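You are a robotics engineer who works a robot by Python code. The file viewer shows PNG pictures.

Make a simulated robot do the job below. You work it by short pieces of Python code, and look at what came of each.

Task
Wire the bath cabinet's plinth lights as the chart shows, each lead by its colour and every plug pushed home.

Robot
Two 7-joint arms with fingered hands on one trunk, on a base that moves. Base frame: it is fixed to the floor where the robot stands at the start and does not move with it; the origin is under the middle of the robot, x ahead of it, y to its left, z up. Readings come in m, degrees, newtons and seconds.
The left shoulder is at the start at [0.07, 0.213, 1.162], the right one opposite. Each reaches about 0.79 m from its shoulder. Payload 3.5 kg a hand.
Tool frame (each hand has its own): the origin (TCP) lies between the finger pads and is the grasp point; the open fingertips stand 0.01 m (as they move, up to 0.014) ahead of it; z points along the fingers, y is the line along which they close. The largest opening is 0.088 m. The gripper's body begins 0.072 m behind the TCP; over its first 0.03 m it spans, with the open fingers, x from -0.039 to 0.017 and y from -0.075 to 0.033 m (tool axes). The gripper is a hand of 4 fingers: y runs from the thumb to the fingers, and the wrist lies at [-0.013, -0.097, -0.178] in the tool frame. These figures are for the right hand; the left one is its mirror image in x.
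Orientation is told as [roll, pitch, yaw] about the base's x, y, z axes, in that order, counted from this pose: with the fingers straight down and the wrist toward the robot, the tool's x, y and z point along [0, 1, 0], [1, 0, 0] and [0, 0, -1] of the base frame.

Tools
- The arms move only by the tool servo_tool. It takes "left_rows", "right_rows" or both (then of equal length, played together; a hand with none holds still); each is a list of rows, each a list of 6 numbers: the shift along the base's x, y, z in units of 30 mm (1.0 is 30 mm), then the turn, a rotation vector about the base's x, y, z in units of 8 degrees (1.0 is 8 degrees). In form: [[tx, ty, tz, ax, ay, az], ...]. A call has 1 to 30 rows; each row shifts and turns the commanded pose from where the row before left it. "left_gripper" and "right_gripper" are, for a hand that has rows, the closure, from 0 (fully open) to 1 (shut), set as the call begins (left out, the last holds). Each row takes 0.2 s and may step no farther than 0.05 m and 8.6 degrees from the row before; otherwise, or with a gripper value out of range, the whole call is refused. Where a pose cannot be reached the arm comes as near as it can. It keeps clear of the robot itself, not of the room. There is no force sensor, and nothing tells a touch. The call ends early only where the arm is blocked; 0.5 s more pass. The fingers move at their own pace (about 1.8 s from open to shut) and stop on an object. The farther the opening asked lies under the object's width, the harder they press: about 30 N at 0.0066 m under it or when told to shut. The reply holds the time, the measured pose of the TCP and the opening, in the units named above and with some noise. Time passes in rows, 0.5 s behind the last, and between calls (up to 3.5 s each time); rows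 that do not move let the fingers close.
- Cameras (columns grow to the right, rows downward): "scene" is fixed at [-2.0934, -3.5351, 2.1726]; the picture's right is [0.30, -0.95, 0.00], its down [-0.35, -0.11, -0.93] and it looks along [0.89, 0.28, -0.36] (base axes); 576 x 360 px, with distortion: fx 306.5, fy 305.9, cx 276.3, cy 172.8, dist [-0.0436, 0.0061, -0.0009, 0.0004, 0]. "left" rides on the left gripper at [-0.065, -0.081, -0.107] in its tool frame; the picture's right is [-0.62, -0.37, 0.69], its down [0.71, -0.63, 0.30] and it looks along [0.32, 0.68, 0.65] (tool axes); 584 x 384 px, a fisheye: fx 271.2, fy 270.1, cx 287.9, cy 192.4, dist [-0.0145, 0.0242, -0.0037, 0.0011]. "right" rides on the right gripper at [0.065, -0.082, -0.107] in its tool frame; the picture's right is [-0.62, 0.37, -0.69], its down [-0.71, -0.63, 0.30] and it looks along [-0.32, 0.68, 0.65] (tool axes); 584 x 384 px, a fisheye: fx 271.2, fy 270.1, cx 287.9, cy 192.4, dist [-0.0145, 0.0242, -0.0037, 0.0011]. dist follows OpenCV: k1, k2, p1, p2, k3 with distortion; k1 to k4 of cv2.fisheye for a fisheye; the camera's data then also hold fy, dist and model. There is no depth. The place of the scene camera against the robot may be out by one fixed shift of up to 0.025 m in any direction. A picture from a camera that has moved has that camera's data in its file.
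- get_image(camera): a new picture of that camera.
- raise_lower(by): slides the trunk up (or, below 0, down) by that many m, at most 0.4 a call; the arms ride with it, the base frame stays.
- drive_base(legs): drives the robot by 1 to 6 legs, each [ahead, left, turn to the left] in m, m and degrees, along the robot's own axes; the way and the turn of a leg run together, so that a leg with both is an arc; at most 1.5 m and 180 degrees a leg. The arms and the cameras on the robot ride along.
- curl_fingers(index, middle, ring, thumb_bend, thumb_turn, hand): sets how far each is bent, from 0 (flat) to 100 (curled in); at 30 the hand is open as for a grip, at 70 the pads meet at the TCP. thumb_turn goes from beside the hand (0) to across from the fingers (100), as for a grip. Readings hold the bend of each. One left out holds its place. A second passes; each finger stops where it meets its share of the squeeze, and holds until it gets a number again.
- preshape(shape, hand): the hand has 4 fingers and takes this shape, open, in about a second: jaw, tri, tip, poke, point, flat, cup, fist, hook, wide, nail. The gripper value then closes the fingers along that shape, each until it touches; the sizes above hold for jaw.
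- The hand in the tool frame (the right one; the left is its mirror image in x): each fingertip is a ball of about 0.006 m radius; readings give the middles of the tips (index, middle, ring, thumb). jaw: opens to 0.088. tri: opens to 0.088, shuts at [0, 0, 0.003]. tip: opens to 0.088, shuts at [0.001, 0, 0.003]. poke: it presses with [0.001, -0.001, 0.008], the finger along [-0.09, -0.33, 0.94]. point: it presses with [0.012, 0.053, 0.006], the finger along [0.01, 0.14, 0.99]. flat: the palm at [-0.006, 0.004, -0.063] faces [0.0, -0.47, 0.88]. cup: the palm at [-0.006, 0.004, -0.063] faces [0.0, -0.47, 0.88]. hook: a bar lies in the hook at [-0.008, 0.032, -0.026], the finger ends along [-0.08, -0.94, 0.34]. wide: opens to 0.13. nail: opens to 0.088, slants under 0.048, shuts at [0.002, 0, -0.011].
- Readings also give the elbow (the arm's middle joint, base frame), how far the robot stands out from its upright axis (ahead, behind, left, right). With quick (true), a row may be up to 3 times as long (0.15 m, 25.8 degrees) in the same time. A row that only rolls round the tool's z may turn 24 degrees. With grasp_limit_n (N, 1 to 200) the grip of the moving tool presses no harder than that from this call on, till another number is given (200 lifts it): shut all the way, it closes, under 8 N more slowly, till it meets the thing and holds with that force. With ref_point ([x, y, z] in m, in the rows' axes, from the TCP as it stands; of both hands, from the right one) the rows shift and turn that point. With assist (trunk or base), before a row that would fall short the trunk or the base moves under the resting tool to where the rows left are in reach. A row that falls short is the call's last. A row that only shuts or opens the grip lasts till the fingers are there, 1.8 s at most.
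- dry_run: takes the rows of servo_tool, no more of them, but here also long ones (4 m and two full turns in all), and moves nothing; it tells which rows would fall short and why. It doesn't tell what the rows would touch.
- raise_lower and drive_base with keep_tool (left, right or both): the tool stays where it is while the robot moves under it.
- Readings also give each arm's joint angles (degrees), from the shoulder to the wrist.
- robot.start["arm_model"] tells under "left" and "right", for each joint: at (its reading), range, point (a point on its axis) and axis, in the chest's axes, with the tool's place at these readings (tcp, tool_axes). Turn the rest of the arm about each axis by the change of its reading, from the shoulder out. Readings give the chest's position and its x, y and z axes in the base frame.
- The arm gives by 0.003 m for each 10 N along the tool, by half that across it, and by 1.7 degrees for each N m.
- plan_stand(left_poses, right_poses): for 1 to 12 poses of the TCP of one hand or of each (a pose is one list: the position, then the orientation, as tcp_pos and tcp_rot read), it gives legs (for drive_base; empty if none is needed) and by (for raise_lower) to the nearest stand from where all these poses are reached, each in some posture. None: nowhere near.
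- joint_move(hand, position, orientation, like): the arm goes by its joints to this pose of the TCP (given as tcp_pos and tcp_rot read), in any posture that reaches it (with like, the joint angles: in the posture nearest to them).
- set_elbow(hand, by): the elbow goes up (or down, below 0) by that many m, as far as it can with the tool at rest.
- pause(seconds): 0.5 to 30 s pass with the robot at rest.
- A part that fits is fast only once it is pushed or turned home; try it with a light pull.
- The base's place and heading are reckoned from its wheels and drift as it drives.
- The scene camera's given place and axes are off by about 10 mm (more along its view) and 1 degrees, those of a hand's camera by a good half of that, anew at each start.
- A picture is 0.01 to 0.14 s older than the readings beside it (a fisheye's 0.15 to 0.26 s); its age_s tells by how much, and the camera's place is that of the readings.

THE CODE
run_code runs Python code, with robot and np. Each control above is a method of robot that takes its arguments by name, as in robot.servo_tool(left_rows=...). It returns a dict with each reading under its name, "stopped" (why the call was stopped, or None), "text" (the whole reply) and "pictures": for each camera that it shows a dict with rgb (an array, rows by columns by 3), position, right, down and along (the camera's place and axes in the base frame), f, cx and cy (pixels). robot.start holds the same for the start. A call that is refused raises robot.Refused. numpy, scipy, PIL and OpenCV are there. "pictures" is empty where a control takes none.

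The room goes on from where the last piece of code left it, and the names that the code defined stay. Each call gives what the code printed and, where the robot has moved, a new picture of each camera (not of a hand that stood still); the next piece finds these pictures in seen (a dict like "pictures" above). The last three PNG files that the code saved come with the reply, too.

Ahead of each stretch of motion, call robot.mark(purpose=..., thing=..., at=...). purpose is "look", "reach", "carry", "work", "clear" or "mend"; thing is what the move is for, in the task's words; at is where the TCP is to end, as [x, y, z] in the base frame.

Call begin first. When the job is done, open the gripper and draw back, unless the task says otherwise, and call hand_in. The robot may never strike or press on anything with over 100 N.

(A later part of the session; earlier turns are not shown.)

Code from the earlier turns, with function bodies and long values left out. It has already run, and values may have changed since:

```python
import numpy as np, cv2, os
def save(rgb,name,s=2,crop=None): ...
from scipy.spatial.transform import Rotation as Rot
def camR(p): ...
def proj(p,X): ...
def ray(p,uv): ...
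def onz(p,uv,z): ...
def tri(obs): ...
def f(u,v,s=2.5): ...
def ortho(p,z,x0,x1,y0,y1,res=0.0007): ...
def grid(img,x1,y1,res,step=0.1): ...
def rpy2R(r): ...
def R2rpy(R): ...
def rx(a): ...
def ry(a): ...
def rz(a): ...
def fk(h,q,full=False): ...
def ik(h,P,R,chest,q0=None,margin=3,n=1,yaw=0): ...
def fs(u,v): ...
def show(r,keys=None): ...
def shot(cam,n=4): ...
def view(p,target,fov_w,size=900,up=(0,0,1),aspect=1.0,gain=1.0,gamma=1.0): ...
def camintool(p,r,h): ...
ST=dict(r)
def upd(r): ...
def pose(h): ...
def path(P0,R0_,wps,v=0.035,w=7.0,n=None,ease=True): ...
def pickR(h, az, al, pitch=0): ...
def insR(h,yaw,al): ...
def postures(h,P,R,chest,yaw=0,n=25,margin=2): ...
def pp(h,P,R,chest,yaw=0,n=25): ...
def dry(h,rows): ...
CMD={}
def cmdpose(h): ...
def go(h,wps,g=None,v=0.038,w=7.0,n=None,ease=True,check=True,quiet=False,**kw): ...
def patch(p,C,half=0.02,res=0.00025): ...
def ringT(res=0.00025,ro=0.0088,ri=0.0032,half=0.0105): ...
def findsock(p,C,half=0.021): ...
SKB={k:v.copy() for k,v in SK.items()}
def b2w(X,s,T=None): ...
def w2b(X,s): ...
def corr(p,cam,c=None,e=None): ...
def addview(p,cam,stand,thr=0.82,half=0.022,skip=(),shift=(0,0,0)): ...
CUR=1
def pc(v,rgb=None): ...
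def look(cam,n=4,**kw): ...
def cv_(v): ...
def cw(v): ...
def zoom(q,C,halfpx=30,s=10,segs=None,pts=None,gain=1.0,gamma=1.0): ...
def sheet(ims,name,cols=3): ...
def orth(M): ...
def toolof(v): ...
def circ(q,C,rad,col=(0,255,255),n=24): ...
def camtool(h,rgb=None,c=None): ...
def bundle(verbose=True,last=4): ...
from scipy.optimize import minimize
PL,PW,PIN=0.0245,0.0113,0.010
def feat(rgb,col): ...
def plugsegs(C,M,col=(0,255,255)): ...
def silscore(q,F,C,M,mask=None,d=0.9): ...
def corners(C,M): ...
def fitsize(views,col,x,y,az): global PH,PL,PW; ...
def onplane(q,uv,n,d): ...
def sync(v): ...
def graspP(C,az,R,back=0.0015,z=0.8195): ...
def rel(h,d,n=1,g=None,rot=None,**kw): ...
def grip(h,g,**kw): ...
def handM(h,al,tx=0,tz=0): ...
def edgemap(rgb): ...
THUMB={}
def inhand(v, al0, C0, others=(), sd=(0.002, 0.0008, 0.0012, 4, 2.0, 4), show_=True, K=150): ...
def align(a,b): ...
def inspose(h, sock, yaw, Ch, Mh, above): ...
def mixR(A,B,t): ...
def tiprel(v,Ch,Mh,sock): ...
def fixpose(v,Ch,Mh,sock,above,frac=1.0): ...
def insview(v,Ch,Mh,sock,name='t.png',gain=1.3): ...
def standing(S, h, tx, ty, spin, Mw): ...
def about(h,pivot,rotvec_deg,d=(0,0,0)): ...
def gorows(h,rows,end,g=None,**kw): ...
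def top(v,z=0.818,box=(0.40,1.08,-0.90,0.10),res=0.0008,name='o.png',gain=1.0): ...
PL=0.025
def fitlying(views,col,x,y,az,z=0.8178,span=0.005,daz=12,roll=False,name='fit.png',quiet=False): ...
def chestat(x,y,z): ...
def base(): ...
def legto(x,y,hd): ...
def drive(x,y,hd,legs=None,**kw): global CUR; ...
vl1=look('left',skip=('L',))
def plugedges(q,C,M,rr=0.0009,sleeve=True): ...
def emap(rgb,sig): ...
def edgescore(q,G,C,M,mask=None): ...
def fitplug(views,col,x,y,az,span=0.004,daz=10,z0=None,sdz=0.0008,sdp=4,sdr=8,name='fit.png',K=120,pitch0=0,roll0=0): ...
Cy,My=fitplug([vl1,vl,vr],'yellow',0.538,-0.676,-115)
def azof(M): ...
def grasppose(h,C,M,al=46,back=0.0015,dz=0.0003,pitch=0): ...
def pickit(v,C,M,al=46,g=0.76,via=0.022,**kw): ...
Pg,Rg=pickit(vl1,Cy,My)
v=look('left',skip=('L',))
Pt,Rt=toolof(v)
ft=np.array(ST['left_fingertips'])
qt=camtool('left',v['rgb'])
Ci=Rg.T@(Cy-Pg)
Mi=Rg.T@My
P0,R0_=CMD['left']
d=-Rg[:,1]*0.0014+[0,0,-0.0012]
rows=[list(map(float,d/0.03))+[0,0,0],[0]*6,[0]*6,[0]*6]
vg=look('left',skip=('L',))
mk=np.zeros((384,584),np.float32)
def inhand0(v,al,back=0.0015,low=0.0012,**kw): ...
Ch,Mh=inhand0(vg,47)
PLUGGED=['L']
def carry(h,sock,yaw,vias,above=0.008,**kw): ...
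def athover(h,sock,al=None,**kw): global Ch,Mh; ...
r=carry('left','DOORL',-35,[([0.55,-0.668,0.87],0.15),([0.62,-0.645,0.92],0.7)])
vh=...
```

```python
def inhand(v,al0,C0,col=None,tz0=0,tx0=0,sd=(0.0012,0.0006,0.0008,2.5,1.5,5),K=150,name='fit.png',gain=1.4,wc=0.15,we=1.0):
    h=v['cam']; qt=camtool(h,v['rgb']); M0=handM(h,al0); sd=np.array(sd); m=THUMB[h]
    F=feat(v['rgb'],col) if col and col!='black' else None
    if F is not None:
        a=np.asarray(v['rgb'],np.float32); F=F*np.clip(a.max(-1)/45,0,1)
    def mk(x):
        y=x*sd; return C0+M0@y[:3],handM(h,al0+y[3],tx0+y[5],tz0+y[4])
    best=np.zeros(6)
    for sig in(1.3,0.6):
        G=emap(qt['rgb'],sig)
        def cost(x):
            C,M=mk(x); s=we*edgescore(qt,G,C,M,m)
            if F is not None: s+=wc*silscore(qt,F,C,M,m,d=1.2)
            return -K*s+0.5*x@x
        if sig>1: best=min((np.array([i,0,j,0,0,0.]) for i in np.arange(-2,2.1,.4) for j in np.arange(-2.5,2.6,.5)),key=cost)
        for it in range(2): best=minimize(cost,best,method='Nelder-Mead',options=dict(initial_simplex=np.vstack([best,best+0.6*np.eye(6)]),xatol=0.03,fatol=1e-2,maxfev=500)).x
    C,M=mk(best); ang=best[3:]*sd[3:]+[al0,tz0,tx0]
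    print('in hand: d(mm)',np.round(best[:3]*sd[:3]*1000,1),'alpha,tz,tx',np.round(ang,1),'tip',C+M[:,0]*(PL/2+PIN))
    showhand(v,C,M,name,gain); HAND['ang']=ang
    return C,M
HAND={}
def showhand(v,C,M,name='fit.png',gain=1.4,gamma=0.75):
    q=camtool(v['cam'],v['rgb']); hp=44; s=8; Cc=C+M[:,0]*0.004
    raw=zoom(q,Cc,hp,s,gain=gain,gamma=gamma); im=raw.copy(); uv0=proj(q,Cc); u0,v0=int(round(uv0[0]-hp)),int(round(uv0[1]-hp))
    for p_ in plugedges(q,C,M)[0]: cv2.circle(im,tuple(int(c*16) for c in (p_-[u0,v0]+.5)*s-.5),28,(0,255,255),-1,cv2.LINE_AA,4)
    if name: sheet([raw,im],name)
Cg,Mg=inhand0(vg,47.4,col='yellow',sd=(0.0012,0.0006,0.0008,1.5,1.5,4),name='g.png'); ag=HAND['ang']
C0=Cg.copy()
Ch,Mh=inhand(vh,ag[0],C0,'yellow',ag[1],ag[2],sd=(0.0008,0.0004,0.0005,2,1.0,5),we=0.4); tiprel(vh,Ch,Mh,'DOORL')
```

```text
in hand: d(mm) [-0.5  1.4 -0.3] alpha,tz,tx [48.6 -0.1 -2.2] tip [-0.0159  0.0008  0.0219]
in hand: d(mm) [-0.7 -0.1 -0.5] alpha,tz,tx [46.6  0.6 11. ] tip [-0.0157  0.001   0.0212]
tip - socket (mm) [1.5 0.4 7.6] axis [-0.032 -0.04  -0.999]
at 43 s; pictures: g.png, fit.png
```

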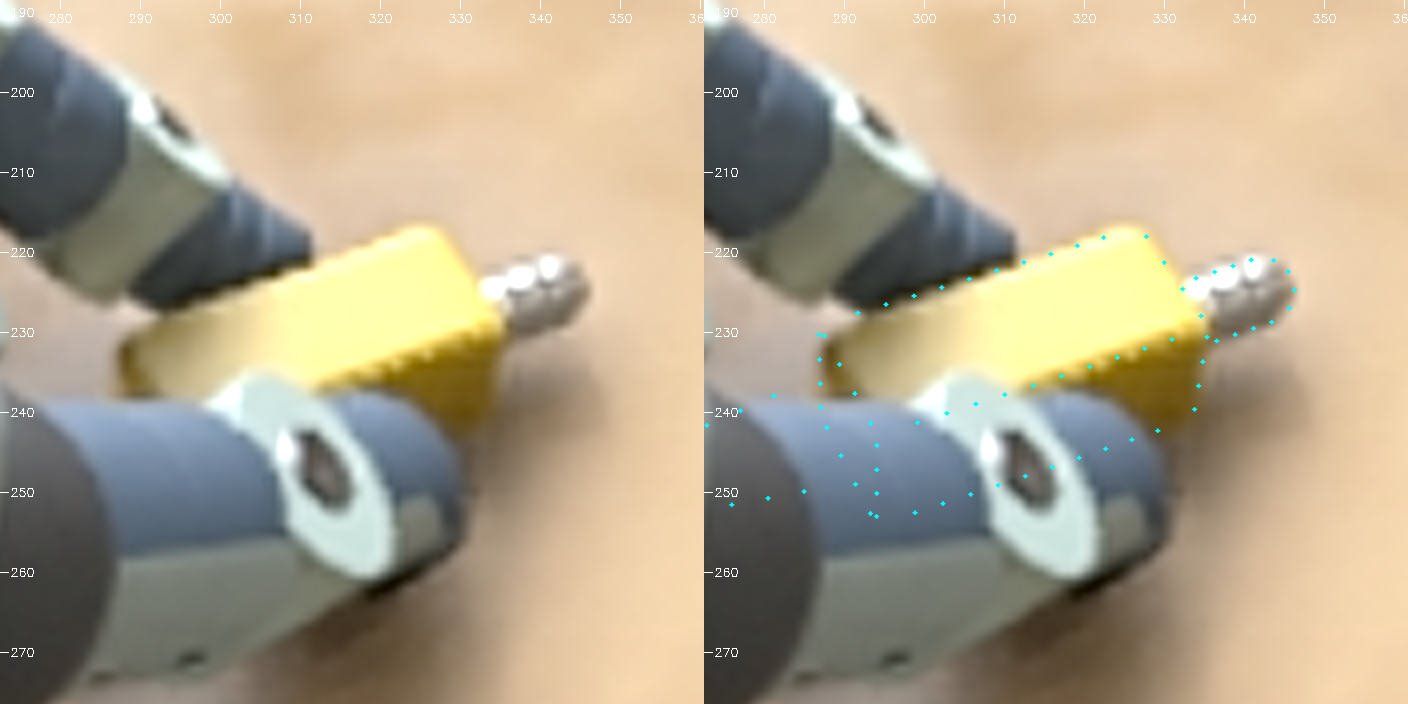

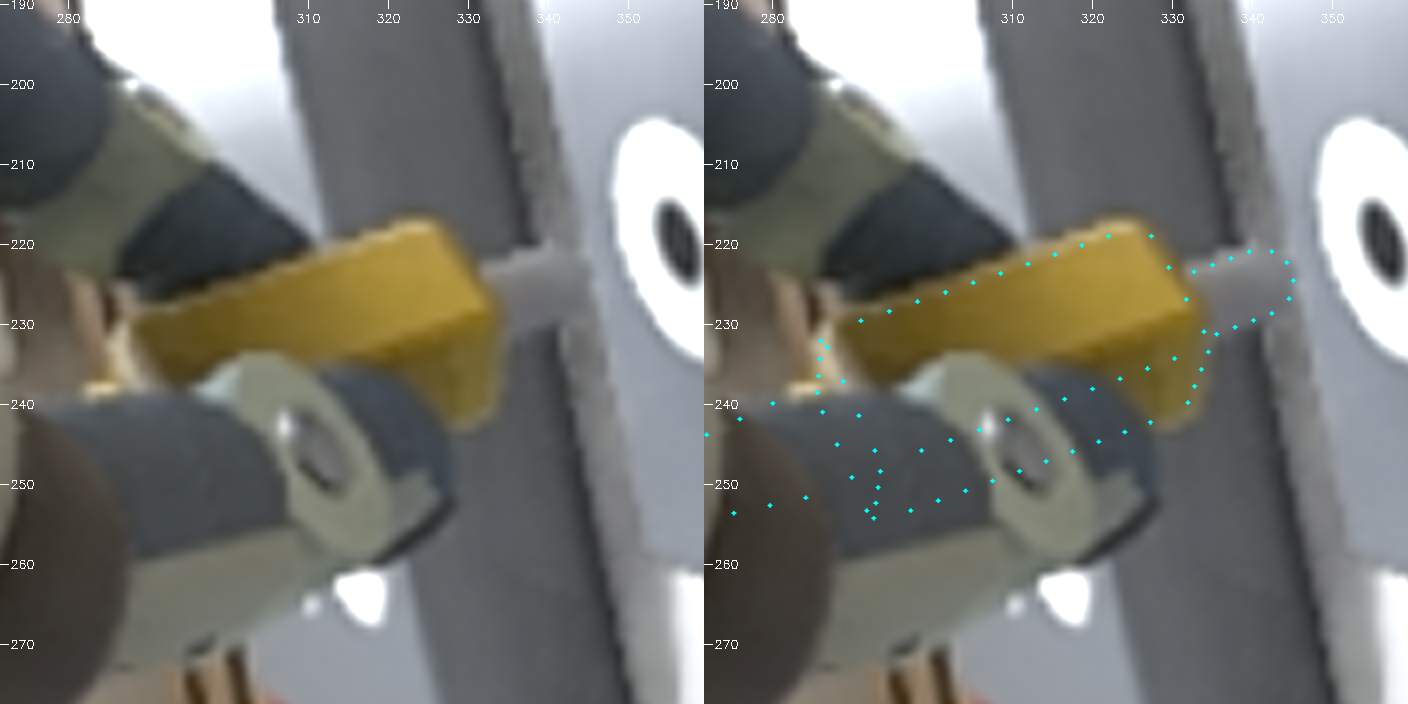

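```python
def slide(h,C,M,dy):
    # move the estimate along the camera's ray so that its closing-axis coordinate changes by dy
    o=camtool(h)['position']; d=C+M[:,0]*0.015-o; return C+d*dy/d[1]
Mh=handM('left',47,-4,0.4); tip=np.array([-0.0157,0.001,0.0212]); Ch=slide('left',tip-Mh[:,0]*(PL/2+PIN),Mh,-0.0005); tiprel(vh,Ch,Mh,'DOORL')
def mouth(v,sock,depth=0.0025):
    h=v['cam']; sync(v); P1,R1_=fixpose(v,Ch,Mh,sock,0.003); P2,_=fixpose(v,Ch,Mh,sock,-depth)
    robot.mark(purpose='work',thing='push plug home in socket '+sock,at=list(map(float,P2-[0,0,0.008])))
    go(h,[(P1,R1_),(P2,R1_)],n=4); return status(h,sock)
def status(h,sock,hh=None,name='t.png',gain=1.4,gamma=0.75):
    v=look(h,6,skip=PLUGGED+[sock],half=0.016); bundle(verbose=False); Pt,Rt=toolof(v); S=b2w(SKB[sock],CUR)
    ft=np.array(v['st'][h+'_fingertips']); b=(Pt+ft[[0,3]]@Rt.T)-S
    u=Rt[:,1]*[1,1,0]; u/=np.linalg.norm(u); hv=-Rt[:,2]*[1,1,0]; hv-=u*(hv@u); hv/=np.linalg.norm(hv)
    print('hand-cmd mm',np.round((Pt-CMD[h][0])*1000,1),'| balls (u,h,z) mm: index',np.round([b[0]@u*1000,b[0]@hv*1000,b[0,2]*1000],1),'thumb',np.round([b[1]@u*1000,b[1]@hv*1000,b[1,2]*1000],1),'mid',np.round(np.array([b.mean(0)@u,b.mean(0)@hv,b.mean(0)[2]])*1000,1),'e',np.round(v['e'][:3]*1000,1))
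    d=tiprel(v,Ch,Mh,sock); HAND['u'],HAND['h']=u,hv
    Mw=align(Rt@Mh[:,0],[0,0,-1])@Rt@Mh; hh=max(0,PIN+d[2]) if hh is None else hh
    C1=S+[0,0,hh+PL/2]; q=cw(v); t=np.linspace(0,2*np.pi,25); sg=[]
    for rad in(0.0032,0.0093):
        pts_=[S+rad*np.array([np.cos(a),np.sin(a),0]) for a in t]; sg+=[(pts_[i],pts_[i+1],(255,0,0)) for i in range(24)]
    Cc=S+[0,0,0.013]
    sheet([zoom(q,Cc,44,8,gain=gain,gamma=gamma),zoom(q,Cc,44,8,gain=gain,gamma=gamma,segs=sg+plugsegs(C1,Mw))],name); print('drawn upright with gap mm',round(hh*1000,1))
    return v
vm=mouth(vh,'DOORL')
```

```text
tip - socket (mm) [0.7 0.1 7.9] axis [-0.031 -0.033 -0.999]
left 4 rows; stopped None pos [ 0.6889 -0.6088  0.882 ] err mm [2.6 0.8 1. ] rot err [-0.4 -0.2 -0. ] w 0.0056 q [110.6, -11.6, 37.5, 90.6, 72.7, 17.9, -8.9] chest z 1.1612
left 2 ['A', 'IN']
hand-cmd mm [0.9 0.3 0.3] | balls (u,h,z) mm: index [ 9.3 -0.6 19.6] thumb [-8.7  0.3 23.2] mid [ 0.3 -0.2 21.4] e [-0.3  0.1  0.1]
tip - socket (mm) [ 0.7  0.2 -2.2] axis [ 0.001 -0.005 -1.   ]
drawn upright with gap mm 7.8
at 44 s; pictures: scene, left, t.png
```

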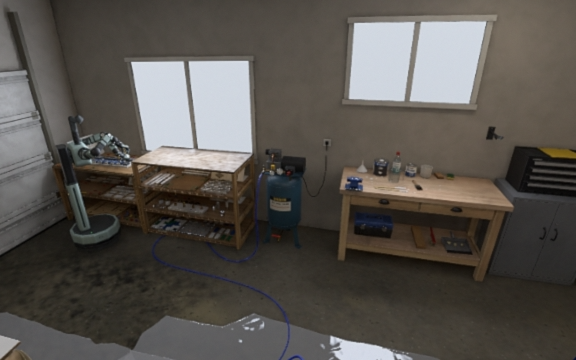

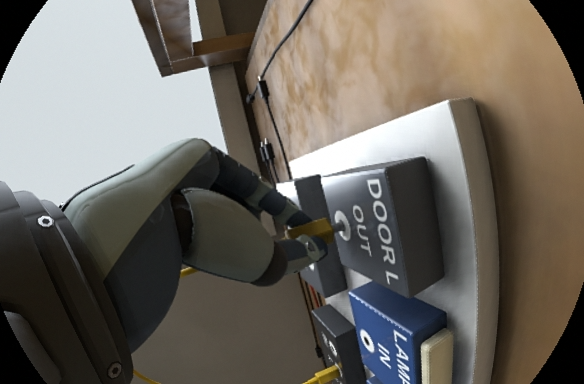

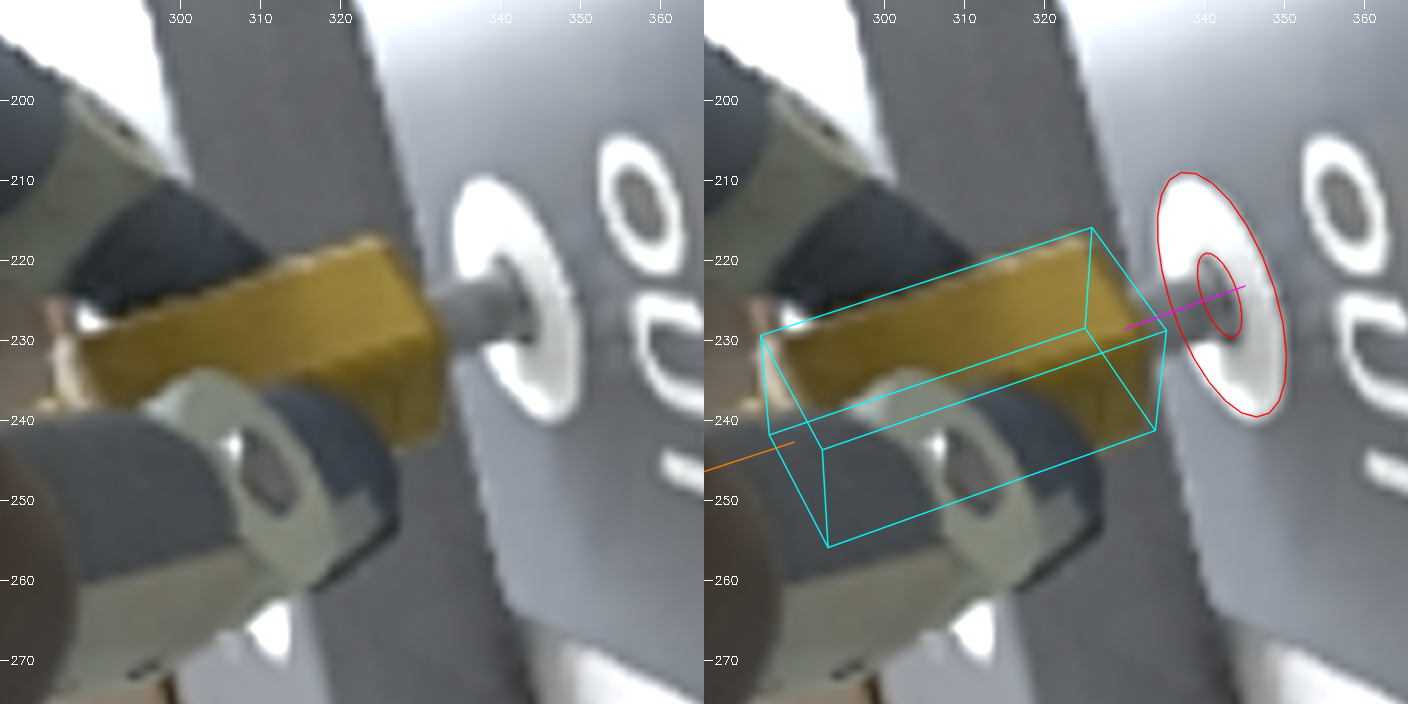

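```python
def shoulder(h):
    c=np.array(ST['chest position']); A=np.array(ST['chest axes']).T
    return c+rz(base()[2])@np.array([0.0667,0.213 if h=='left' else -0.213,0])
def giveway(h):
    d=CMD[h][0]-shoulder(h); rho=np.hypot(d[0],d[1]); return np.array([d[0]/rho,d[1]/rho,0])*np.clip(-d[2]/rho,-0.6,0.6)*0.75+[0,0,1]
def push(v,sock,lean=3.0,press=0.0055,lat=None,n=6):
    h=v['cam']; Pt,Rt=toolof(v); S=b2w(SKB[sock],CUR); tip=Pt+Rt@(Ch+Mh[:,0]*(PL/2+PIN)); d=tip-S
    off=CMD[h][0]-Pt; gap=PIN+d[2]; u=HAND['u']; gv=giveway(h)
    lat=-d*[1,1,0] if lat is None else np.array(lat); wps=[]
    for t,load,k in((0.25,0.0015,0.6),(1,0.0025,1),(1,press,1)):
        A=Rot.from_rotvec(np.radians(lean*k)*np.cross([0,0,1],-u)).as_matrix(); piv=tip+[0,0,0.005]
        wps.append((piv+A@(Pt-piv)+lat+off*[1,1,0]*0+[0,0,-gap*t]-gv*load,A@Rt))
    CMD[h]=(Pt,Rt) if np.linalg.norm(off)<0.0016 else CMD[h]
    go(h,wps,n=n,ease=False); HAND['load']=gv*press
    return status(h,sock,hh=0)
vp=push(vm,'DOORL')
```

```text
left 6 rows; stopped None pos [ 0.6859 -0.6093  0.8748] err mm [ 2.2 -1.9  6.9] rot err [-0.2 -0.5 -0. ] w 0.0041 q [108.0, -12.1, 37.4, 90.8, 75.1, 22.3, -4.5] chest z 1.1618
left 1 ['A']
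hand-cmd mm [ 1.8 -2.1  6.2] | balls (u,h,z) mm: index [10.   0.1 14.3] thumb [-7.3 -1.3 18.1] mid [ 1.4 -0.6 16.2] e [ 0.3 -0.4 -0.3]
tip - socket (mm) [ 0.4 -0.9 -9.3] axis [ 0.048 -0.039 -0.998]
drawn upright with gap mm 0
at 46 s; pictures: scene, left, t.png
```

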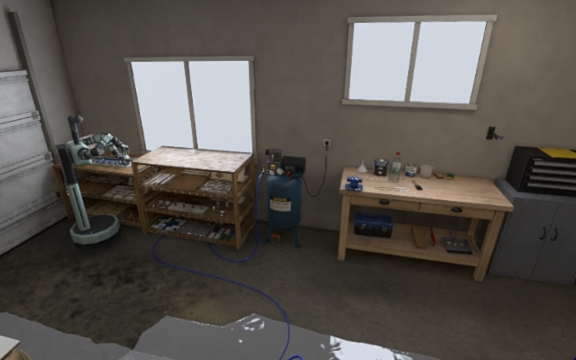

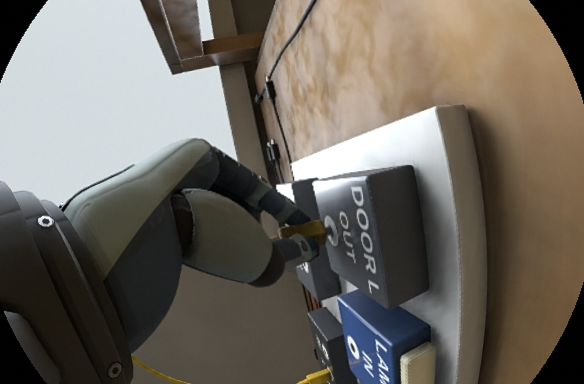

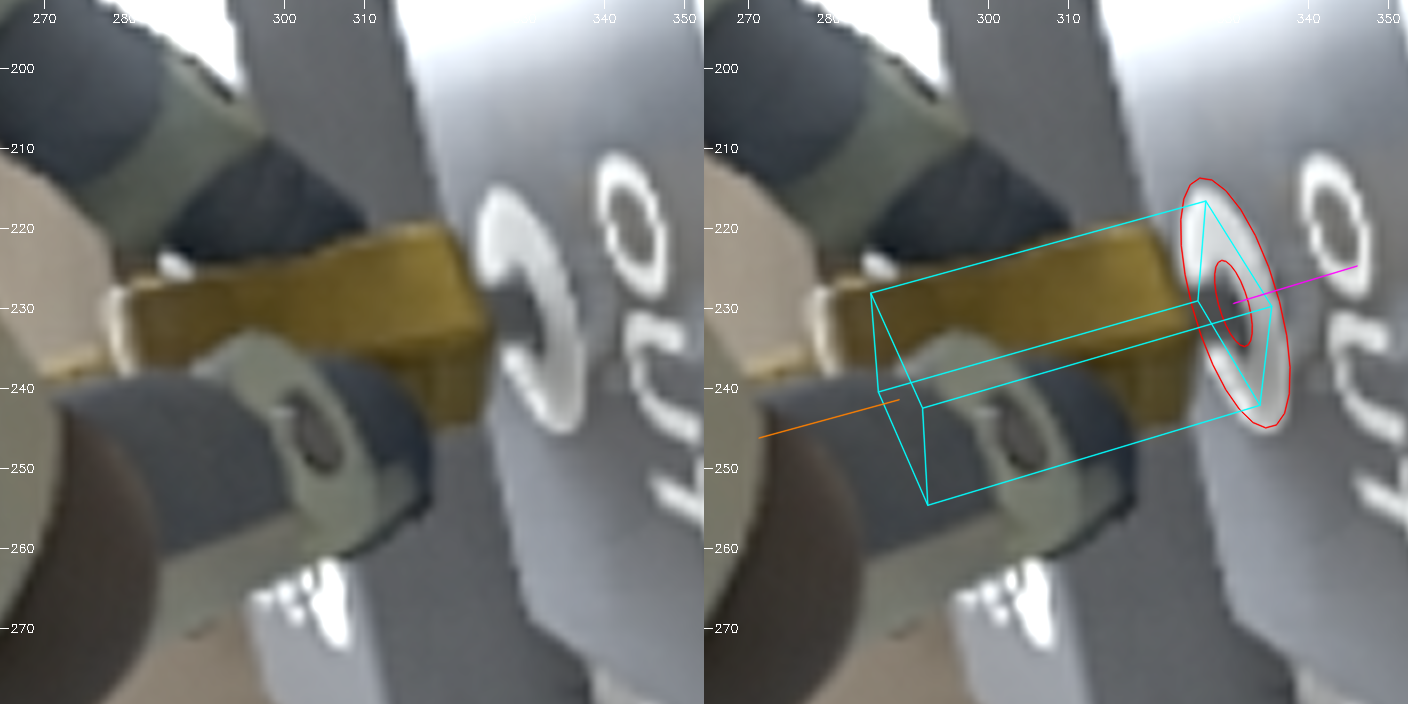

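```python
def straighten(v,sock,du=0.0017,dh=0,rot=2.0,dz=0.0,n=3):
    h=v['cam']; S=b2w(SKB[sock],CUR); u,hv=HAND['u'],HAND['h']; piv=S+(CMD[h][0]-toolof(v)[0])
    go(h,[about(h,piv,rot*np.cross([0,0,1],-u),-u*du-hv*dh-giveway(h)*dz)],n=n,ease=False)
    return status(h,sock,hh=0)
vp=straighten(vp,'DOORL',du=0.0018,rot=2,dz=0.001)
```

```text
left 3 rows; stopped None pos [ 0.6833 -0.6097  0.873 ] err mm [ 1.9 -4.   6.1] rot err [-0.5 -0.6 -0.1] w 0.004 q [107.5, -12.9, 36.9, 92.0, 76.6, 24.3, -0.5] chest z 1.1611
left 1 ['A']
hand-cmd mm [ 2.  -3.9  6.2] | balls (u,h,z) mm: index [ 8.6  1.2 13.9] thumb [-7.2  0.3 19. ] mid [ 0.7  0.7 16.5] e [-0.2  0.3  0.2]
tip - socket (mm) [ -0.9  -1.7 -10.3] axis [ 0.083 -0.062 -0.995]
drawn upright with gap mm 0
at 47 s; pictures: scene, t.png
```

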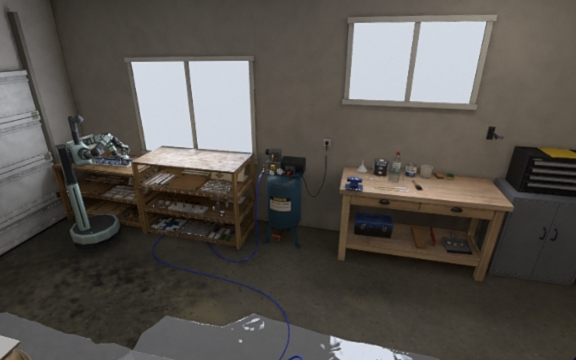

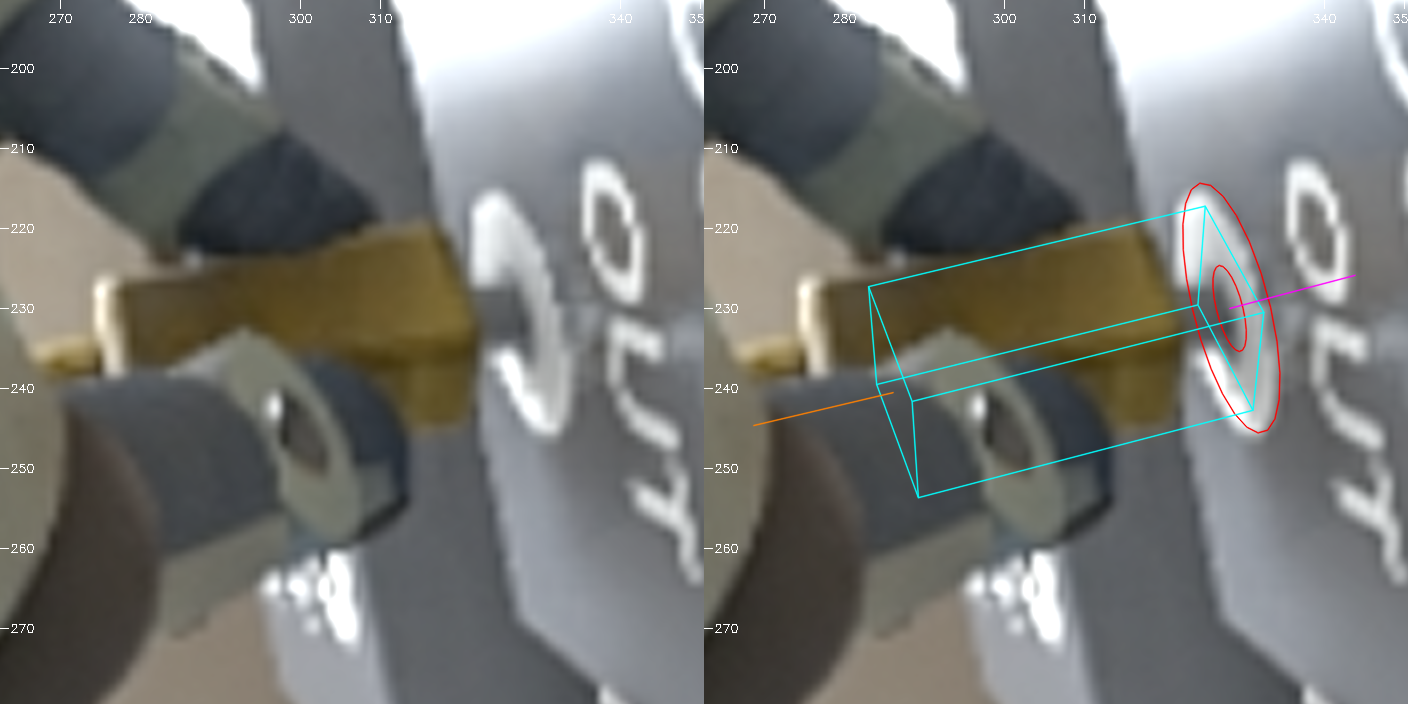

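```python
vp=straighten(vp,'DOORL',du=0.0027,rot=0,dz=-0.0005)
```

```text
left 3 rows; stopped None pos [ 0.6814 -0.6075  0.8719] err mm [ 2.  -3.2  4.5] rot err [-0.5 -0.7 -0.2] w 0.0042 q [107.5, -12.9, 36.9, 92.7, 76.9, 24.5, 0.2] chest z 1.1611
left 1 ['A']
hand-cmd mm [ 2.2 -5.2  5.1] | balls (u,h,z) mm: index [10.   2.  13.2] thumb [-6.6  1.  17.3] mid [ 1.7  1.5 15.3] e [ 0.3 -0.2  0.1]
tip - socket (mm) [ -2.6  -1.6 -10.9] axis [ 0.085 -0.063 -0.994]
drawn upright with gap mm 0
at 48 s; pictures: scene, t.png
```

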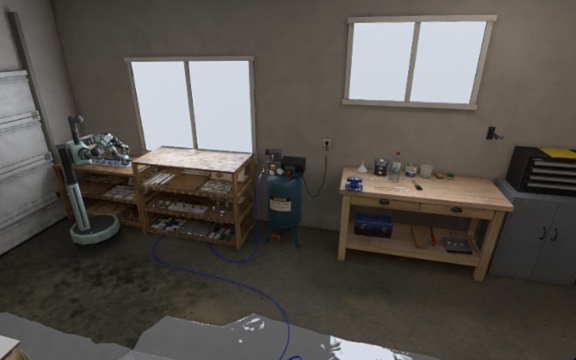

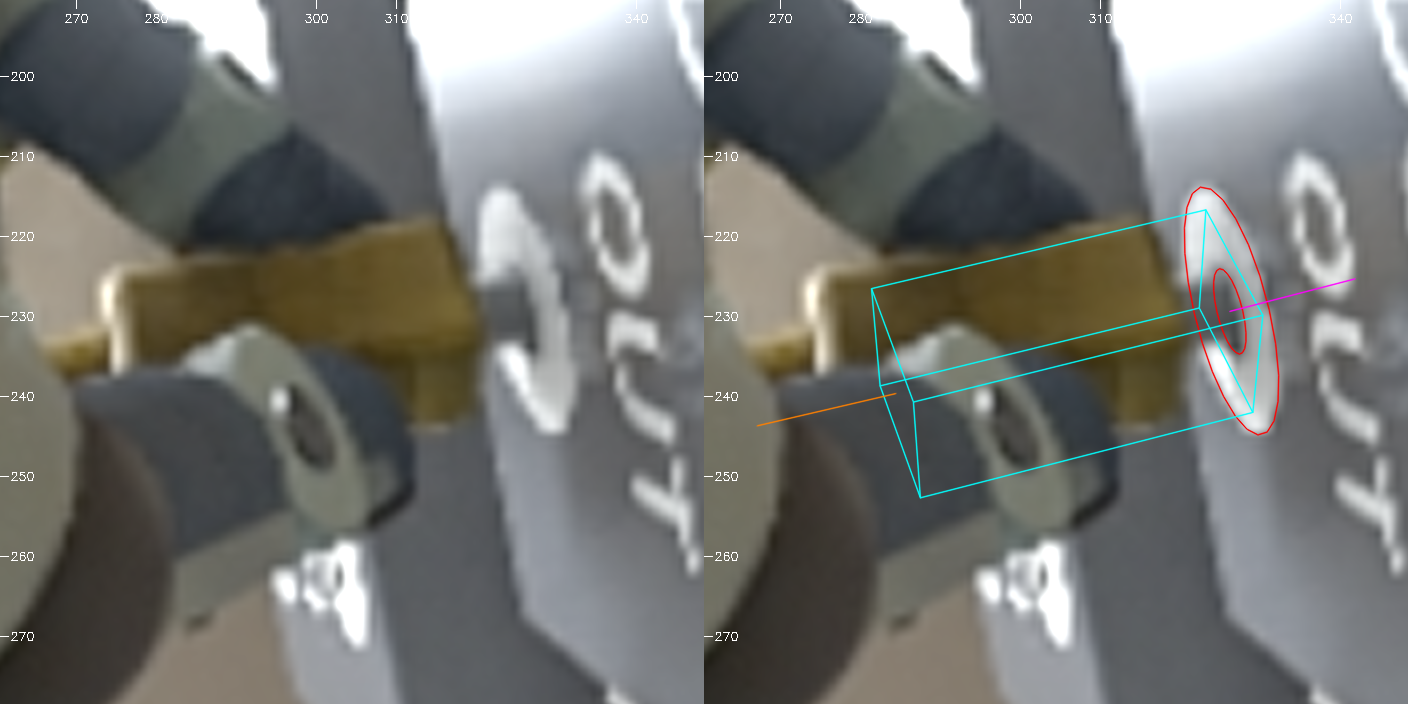

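```python
vp=straighten(vp,'DOORL',du=0.0008,dh=0.004,rot=0,dz=0.0005,n=4)
```

```text
left 4 rows; stopped None pos [ 0.6826 -0.6051  0.8718] err mm [ 1.7 -4.6  4.9] rot err [-0.7 -0.7 -0.4] w 0.0043 q [107.7, -12.5, 36.7, 93.4, 76.5, 25.0, 0.4] chest z 1.1622
left 1 ['A']
hand-cmd mm [ 1.2 -6.7  4.9] | balls (u,h,z) mm: index [ 8.6 -0.5 12.2] thumb [-7.6 -0.4 18. ] mid [ 0.5 -0.5 15.1] e [-0.3  0.2 -0.5]
tip - socket (mm) [ -2.2   0.7 -11.6] axis [ 0.082 -0.066 -0.994]
drawn upright with gap mm 0
at 50 s; pictures: scene, t.png
```

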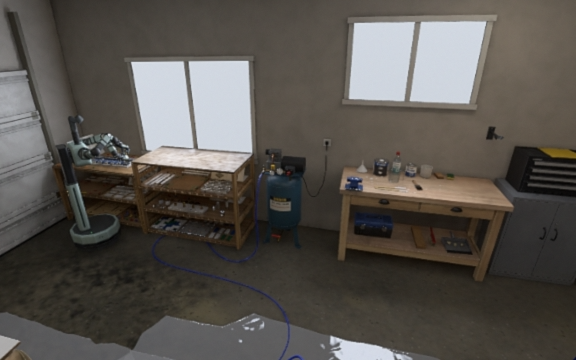

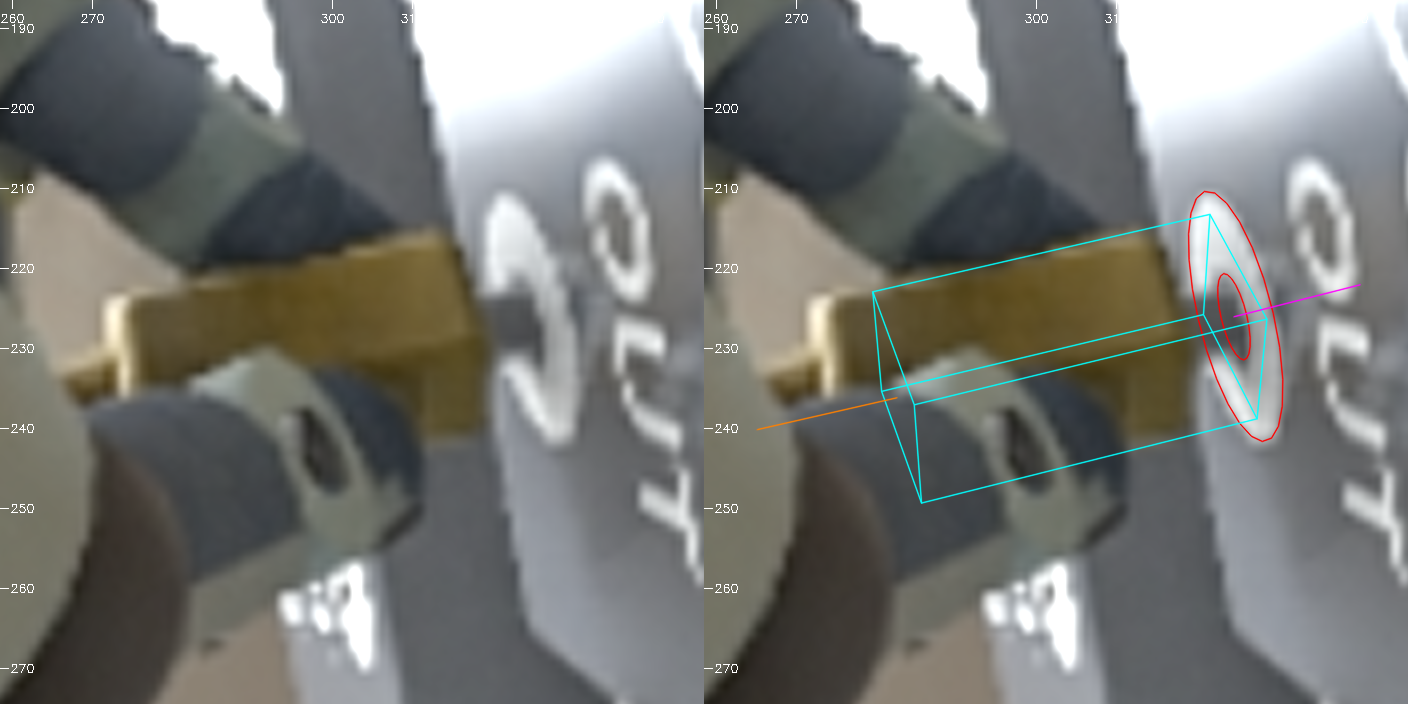

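```python
vp=straighten(vp,'DOORL',du=0.0003,dh=0.0,rot=0,dz=0.004,n=2); print(ST['left_fingertips'],ST['left_bend'])
```

```text
left 2 rows; stopped None pos [ 0.6815 -0.6055  0.8701] err mm [ 2.3 -6.3  7.2] rot err [-0.6 -0.9 -0.3] w 0.0048 q [107.3, -12.6, 36.5, 93.5, 76.7, 25.3, 1.0] chest z 1.1623
left 1 ['A']
hand-cmd mm [ 1.3 -7.1  7.5] | balls (u,h,z) mm: index [ 9.1  0.  10.4] thumb [-7.4 -0.5 17.1] mid [ 0.8 -0.2 13.8] e [-0.1 -0.1 -0.8]
tip - socket (mm) [ -3.6   1.5 -13. ] axis [ 0.087 -0.067 -0.994]
drawn upright with gap mm 0
[[-0.0005, 0.0158, 0.0049], [0.0062, -0.002, -0.0493], [0.0211, -0.0043, -0.055], [0.0056, 0.0, -0.0009]] [59.0, 100.0, 100.0, 69.0, 100.0]
at 51 s; pictures: scene, t.png
```

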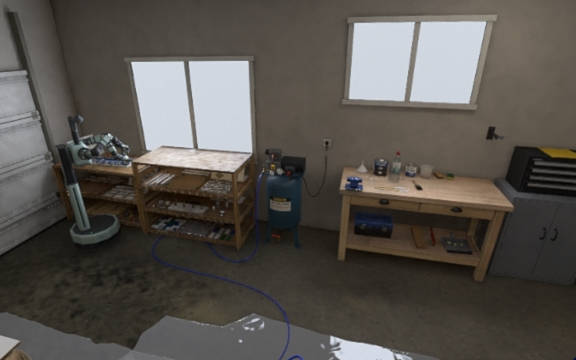

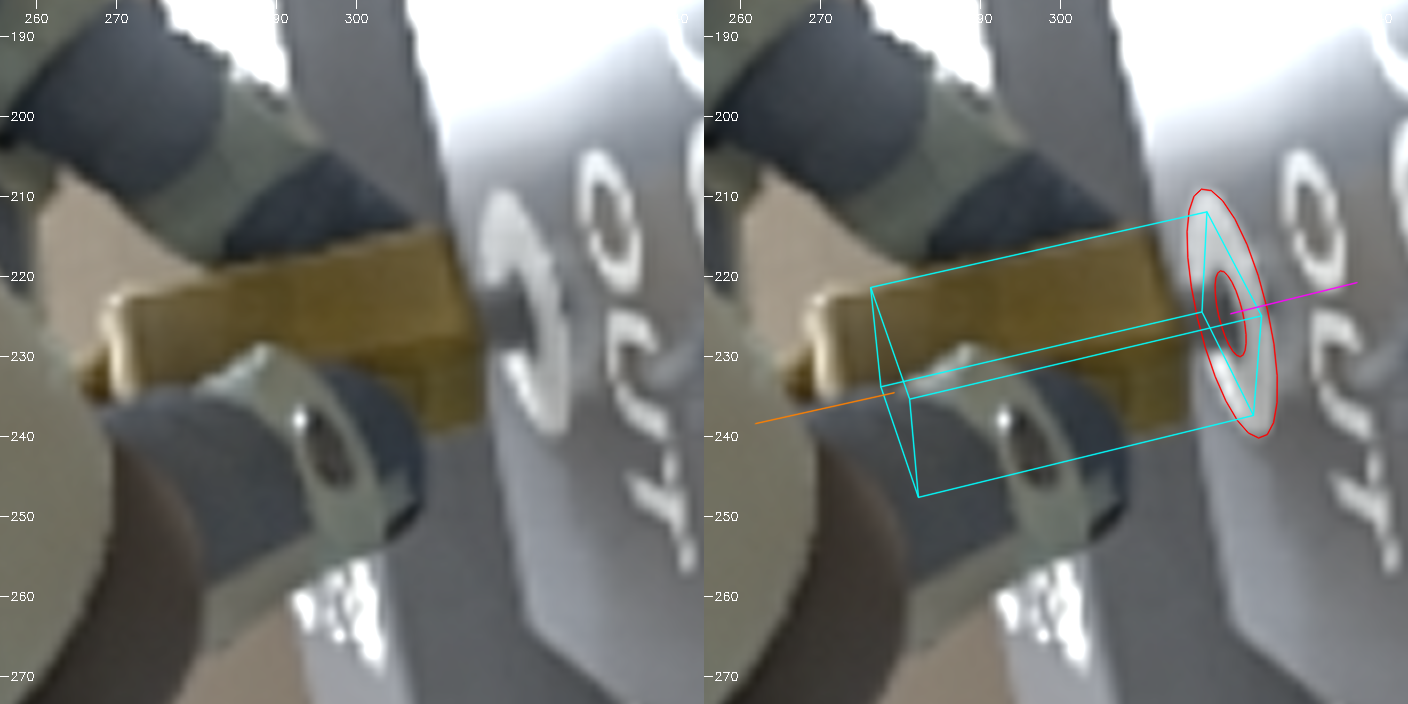

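```python
def centred(h,sock,R,zball,du=0.0003,dh=0.0):
    S=b2w(SKB[sock],CUR); tipc=np.array([0.0013 if h=='right' else -0.0013,-0.0003,0.0032])
    return S+HAND['u']*du+HAND['h']*dh+[0,0,zball]-R@tipc
robot.mark(purpose='mend',thing='yellow plug in DOOR L',at=[0.687,-0.608,0.875])
v=vp; Pt,Rt=toolof(v); Rc=CMD['left'][1]
Pn=centred('left','DOORL',Rc,0.012); print(Pn,Pt,CMD['left'][0])
go('left',[(Pn,Rc)],n=4,ease=False)
vp=status('left','DOORL',hh=0.0058); print(ST['left_fingertips'])
```

```text
[ 0.6875 -0.6091  0.873 ] [ 0.6805 -0.6063  0.8704] [ 0.6792 -0.5992  0.8629]
left 4 rows; stopped None pos [ 0.6857 -0.6082  0.8722] err mm [-1.8  0.9 -0.8] rot err [-0.1  0.2  0.2] w 0.0041 q [107.7, -12.7, 36.7, 90.9, 75.3, 23.1, -2.5] chest z 1.1622
left 1 ['A']
hand-cmd mm [-3.2 -1.1 -0.6] | balls (u,h,z) mm: index [10.   1.3 11.1] thumb [-6.9 -0.6 17.5] mid [ 1.6  0.3 14.3] e [ 0.1 -0.3 -0.4]
tip - socket (mm) [ -0.2  -2.1 -11.1] axis [ 0.069 -0.055 -0.996]
drawn upright with gap mm 5.8
[[-0.0011, 0.0113, 0.0051], [0.0062, -0.002, -0.0493], [0.0211, -0.0043, -0.055], [0.0056, -0.0051, 0.0007]]
at 52 s; pictures: scene, left, t.png
```

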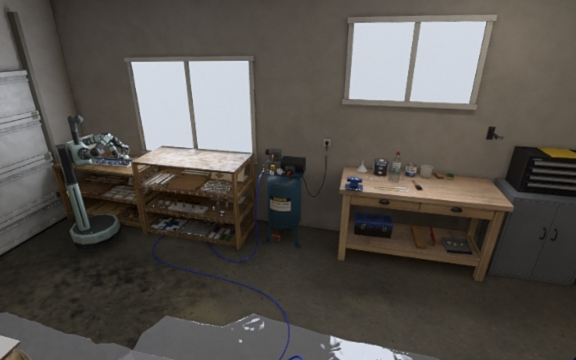

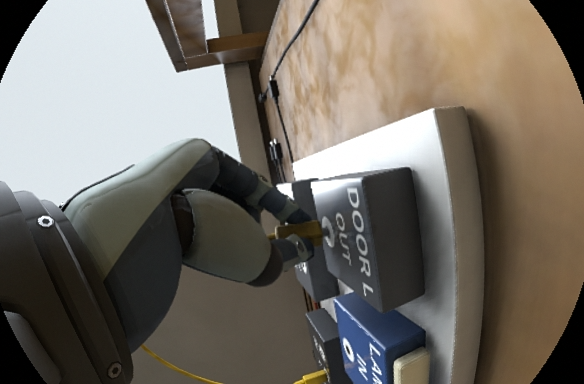

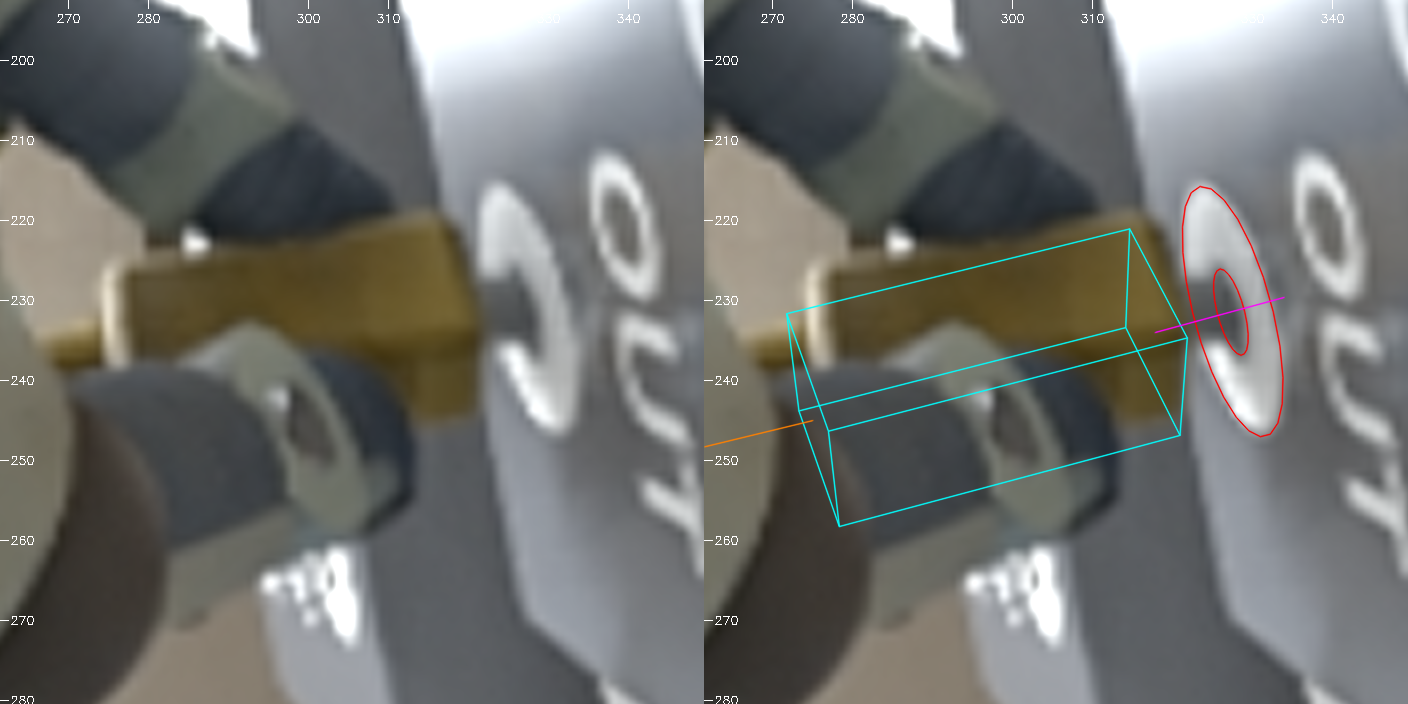

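```python
P0,R0_=CMD['left']; u=HAND['u']
Rn=Rot.from_rotvec(np.radians(6)*np.cross([0,0,1],-u)).as_matrix()@R0_
Pn=centred('left','DOORL',Rn,0.0235,du=0.0008)+[0.002,0.0003,0.0006]
rows=[[0]*6]*2+path(P0,R0_,[(Pn,Rn)],n=3,ease=False)
gorows('left',rows,(Pn,Rn),g=0.81)
vp=status('left','DOORL',hh=0.0058); print(ST['left_fingertips'],ST['left_bend'])
```

```text
left 5 rows; stopped None pos [ 0.6912 -0.6089  0.884 ] err [ 1.6 -0.1 -1.1] w 0.0173 q [109.3, -14.5, 34.7, 94.2, 77.1, 26.2, 5.6] chest z 1.1597
left 1 ['A']
hand-cmd mm [ 1.6 -0.7 -0.9] | balls (u,h,z) mm: index [17.7 -2.8 27.4] thumb [-11.2  -3.4  21.1] mid [ 3.3 -3.1 24.3] e [ 0.4 -0.4 -0.1]
tip - socket (mm) [ 8.8 -3.   1.1] axis [ 0.15  -0.112 -0.982]
drawn upright with gap mm 5.8
[[0.0006, 0.0139, 0.0027], [0.0069, -0.0032, -0.0397], [0.021, -0.0071, -0.0464], [0.0004, -0.0157, 0.0038]] [62.0, 93.0, 95.0, 62.0, 100.0]
at 55 s; pictures: scene, left, t.png
```

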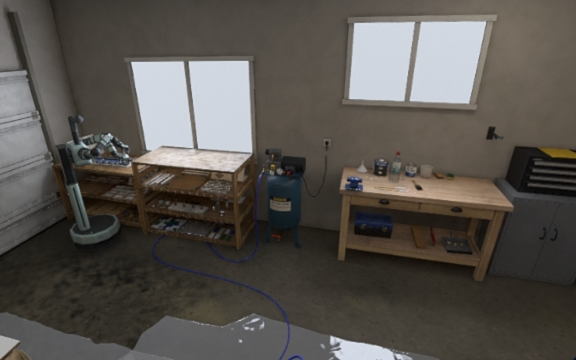

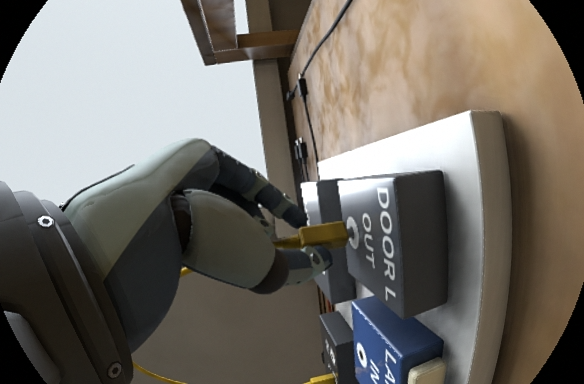

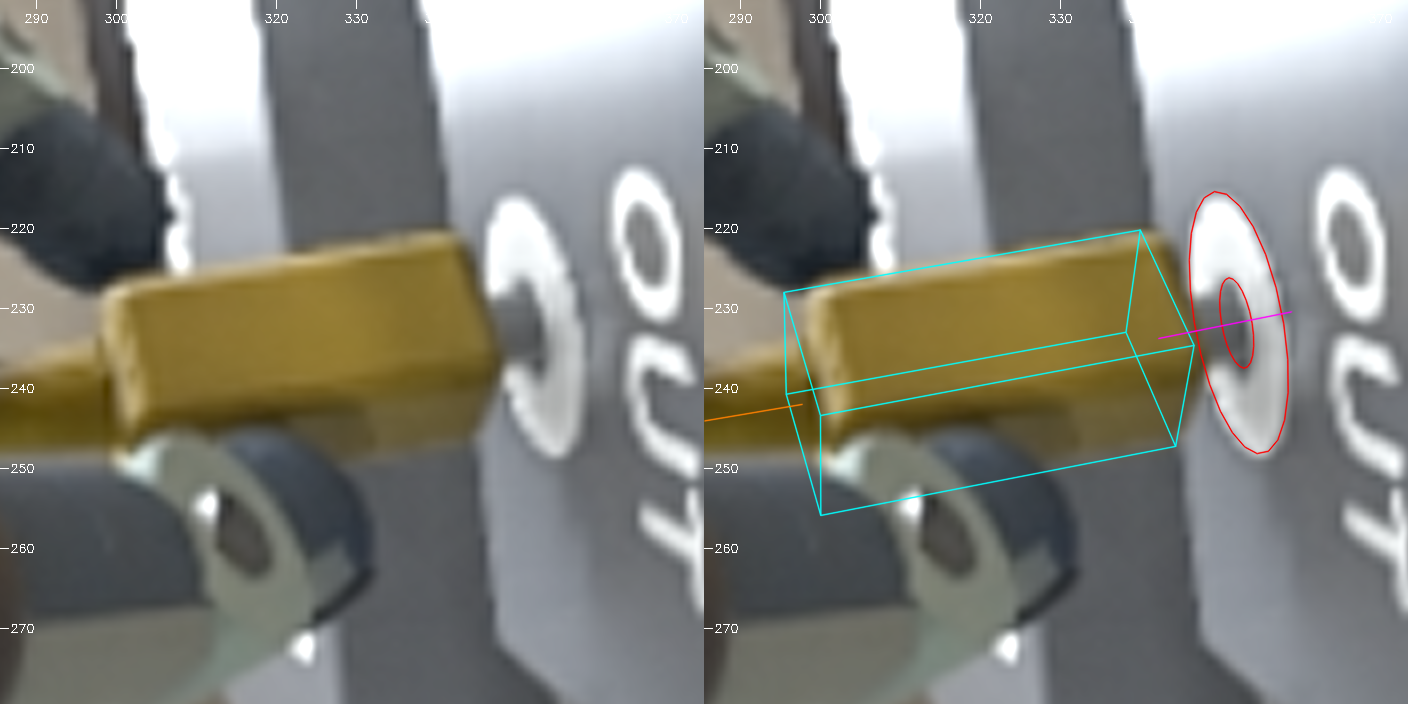

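```python
P0,R0_=CMD['left']; u,hv=HAND['u'],HAND['h']; P1=P0-u*0.0028+hv*0.0022
gorows('left',path(P0,R0_,[(P1,R0_)],n=1),(P1,R0_))
gorows('left',[[0]*6]*4,(P1,R0_),g=1.0)
vp=status('left','DOORL',hh=0.0046); print(ST['left_fingertips'],ST['left_bend'])
```

```text
left 1 rows; stopped None pos [ 0.6895 -0.6094  0.8837] err [ 3.5 -0.4 -1.4] w 0.0168 q [109.2, -14.8, 34.8, 94.7, 77.6, 26.1, 6.3] chest z 1.1597
left 4 rows; stopped None pos [ 0.6888 -0.6088  0.8832] err [ 2.8  0.2 -1.9] w 0.0054 q [109.1, -14.8, 34.8, 94.7, 77.5, 26.1, 6.3] chest z 1.1597
left 1 ['A']
hand-cmd mm [ 2.3  0.2 -2.6] | balls (u,h,z) mm: index [ 9.5 -1.  24.1] thumb [-7.7 -2.1 22.8] mid [ 0.9 -1.6 23.5] e [-0.5  0.2 -0.6]
tip - socket (mm) [ 5.9 -2.3 -0.7] axis [ 0.149 -0.113 -0.982]
drawn upright with gap mm 4.6
[[-0.0003, 0.0083, 0.0026], [0.0074, -0.0026, -0.0483], [0.0214, -0.0054, -0.0529], [0.0018, -0.0089, 0.002]] [68.0, 100.0, 100.0, 67.0, 100.0]
at 58 s; pictures: scene, left, t.png
```

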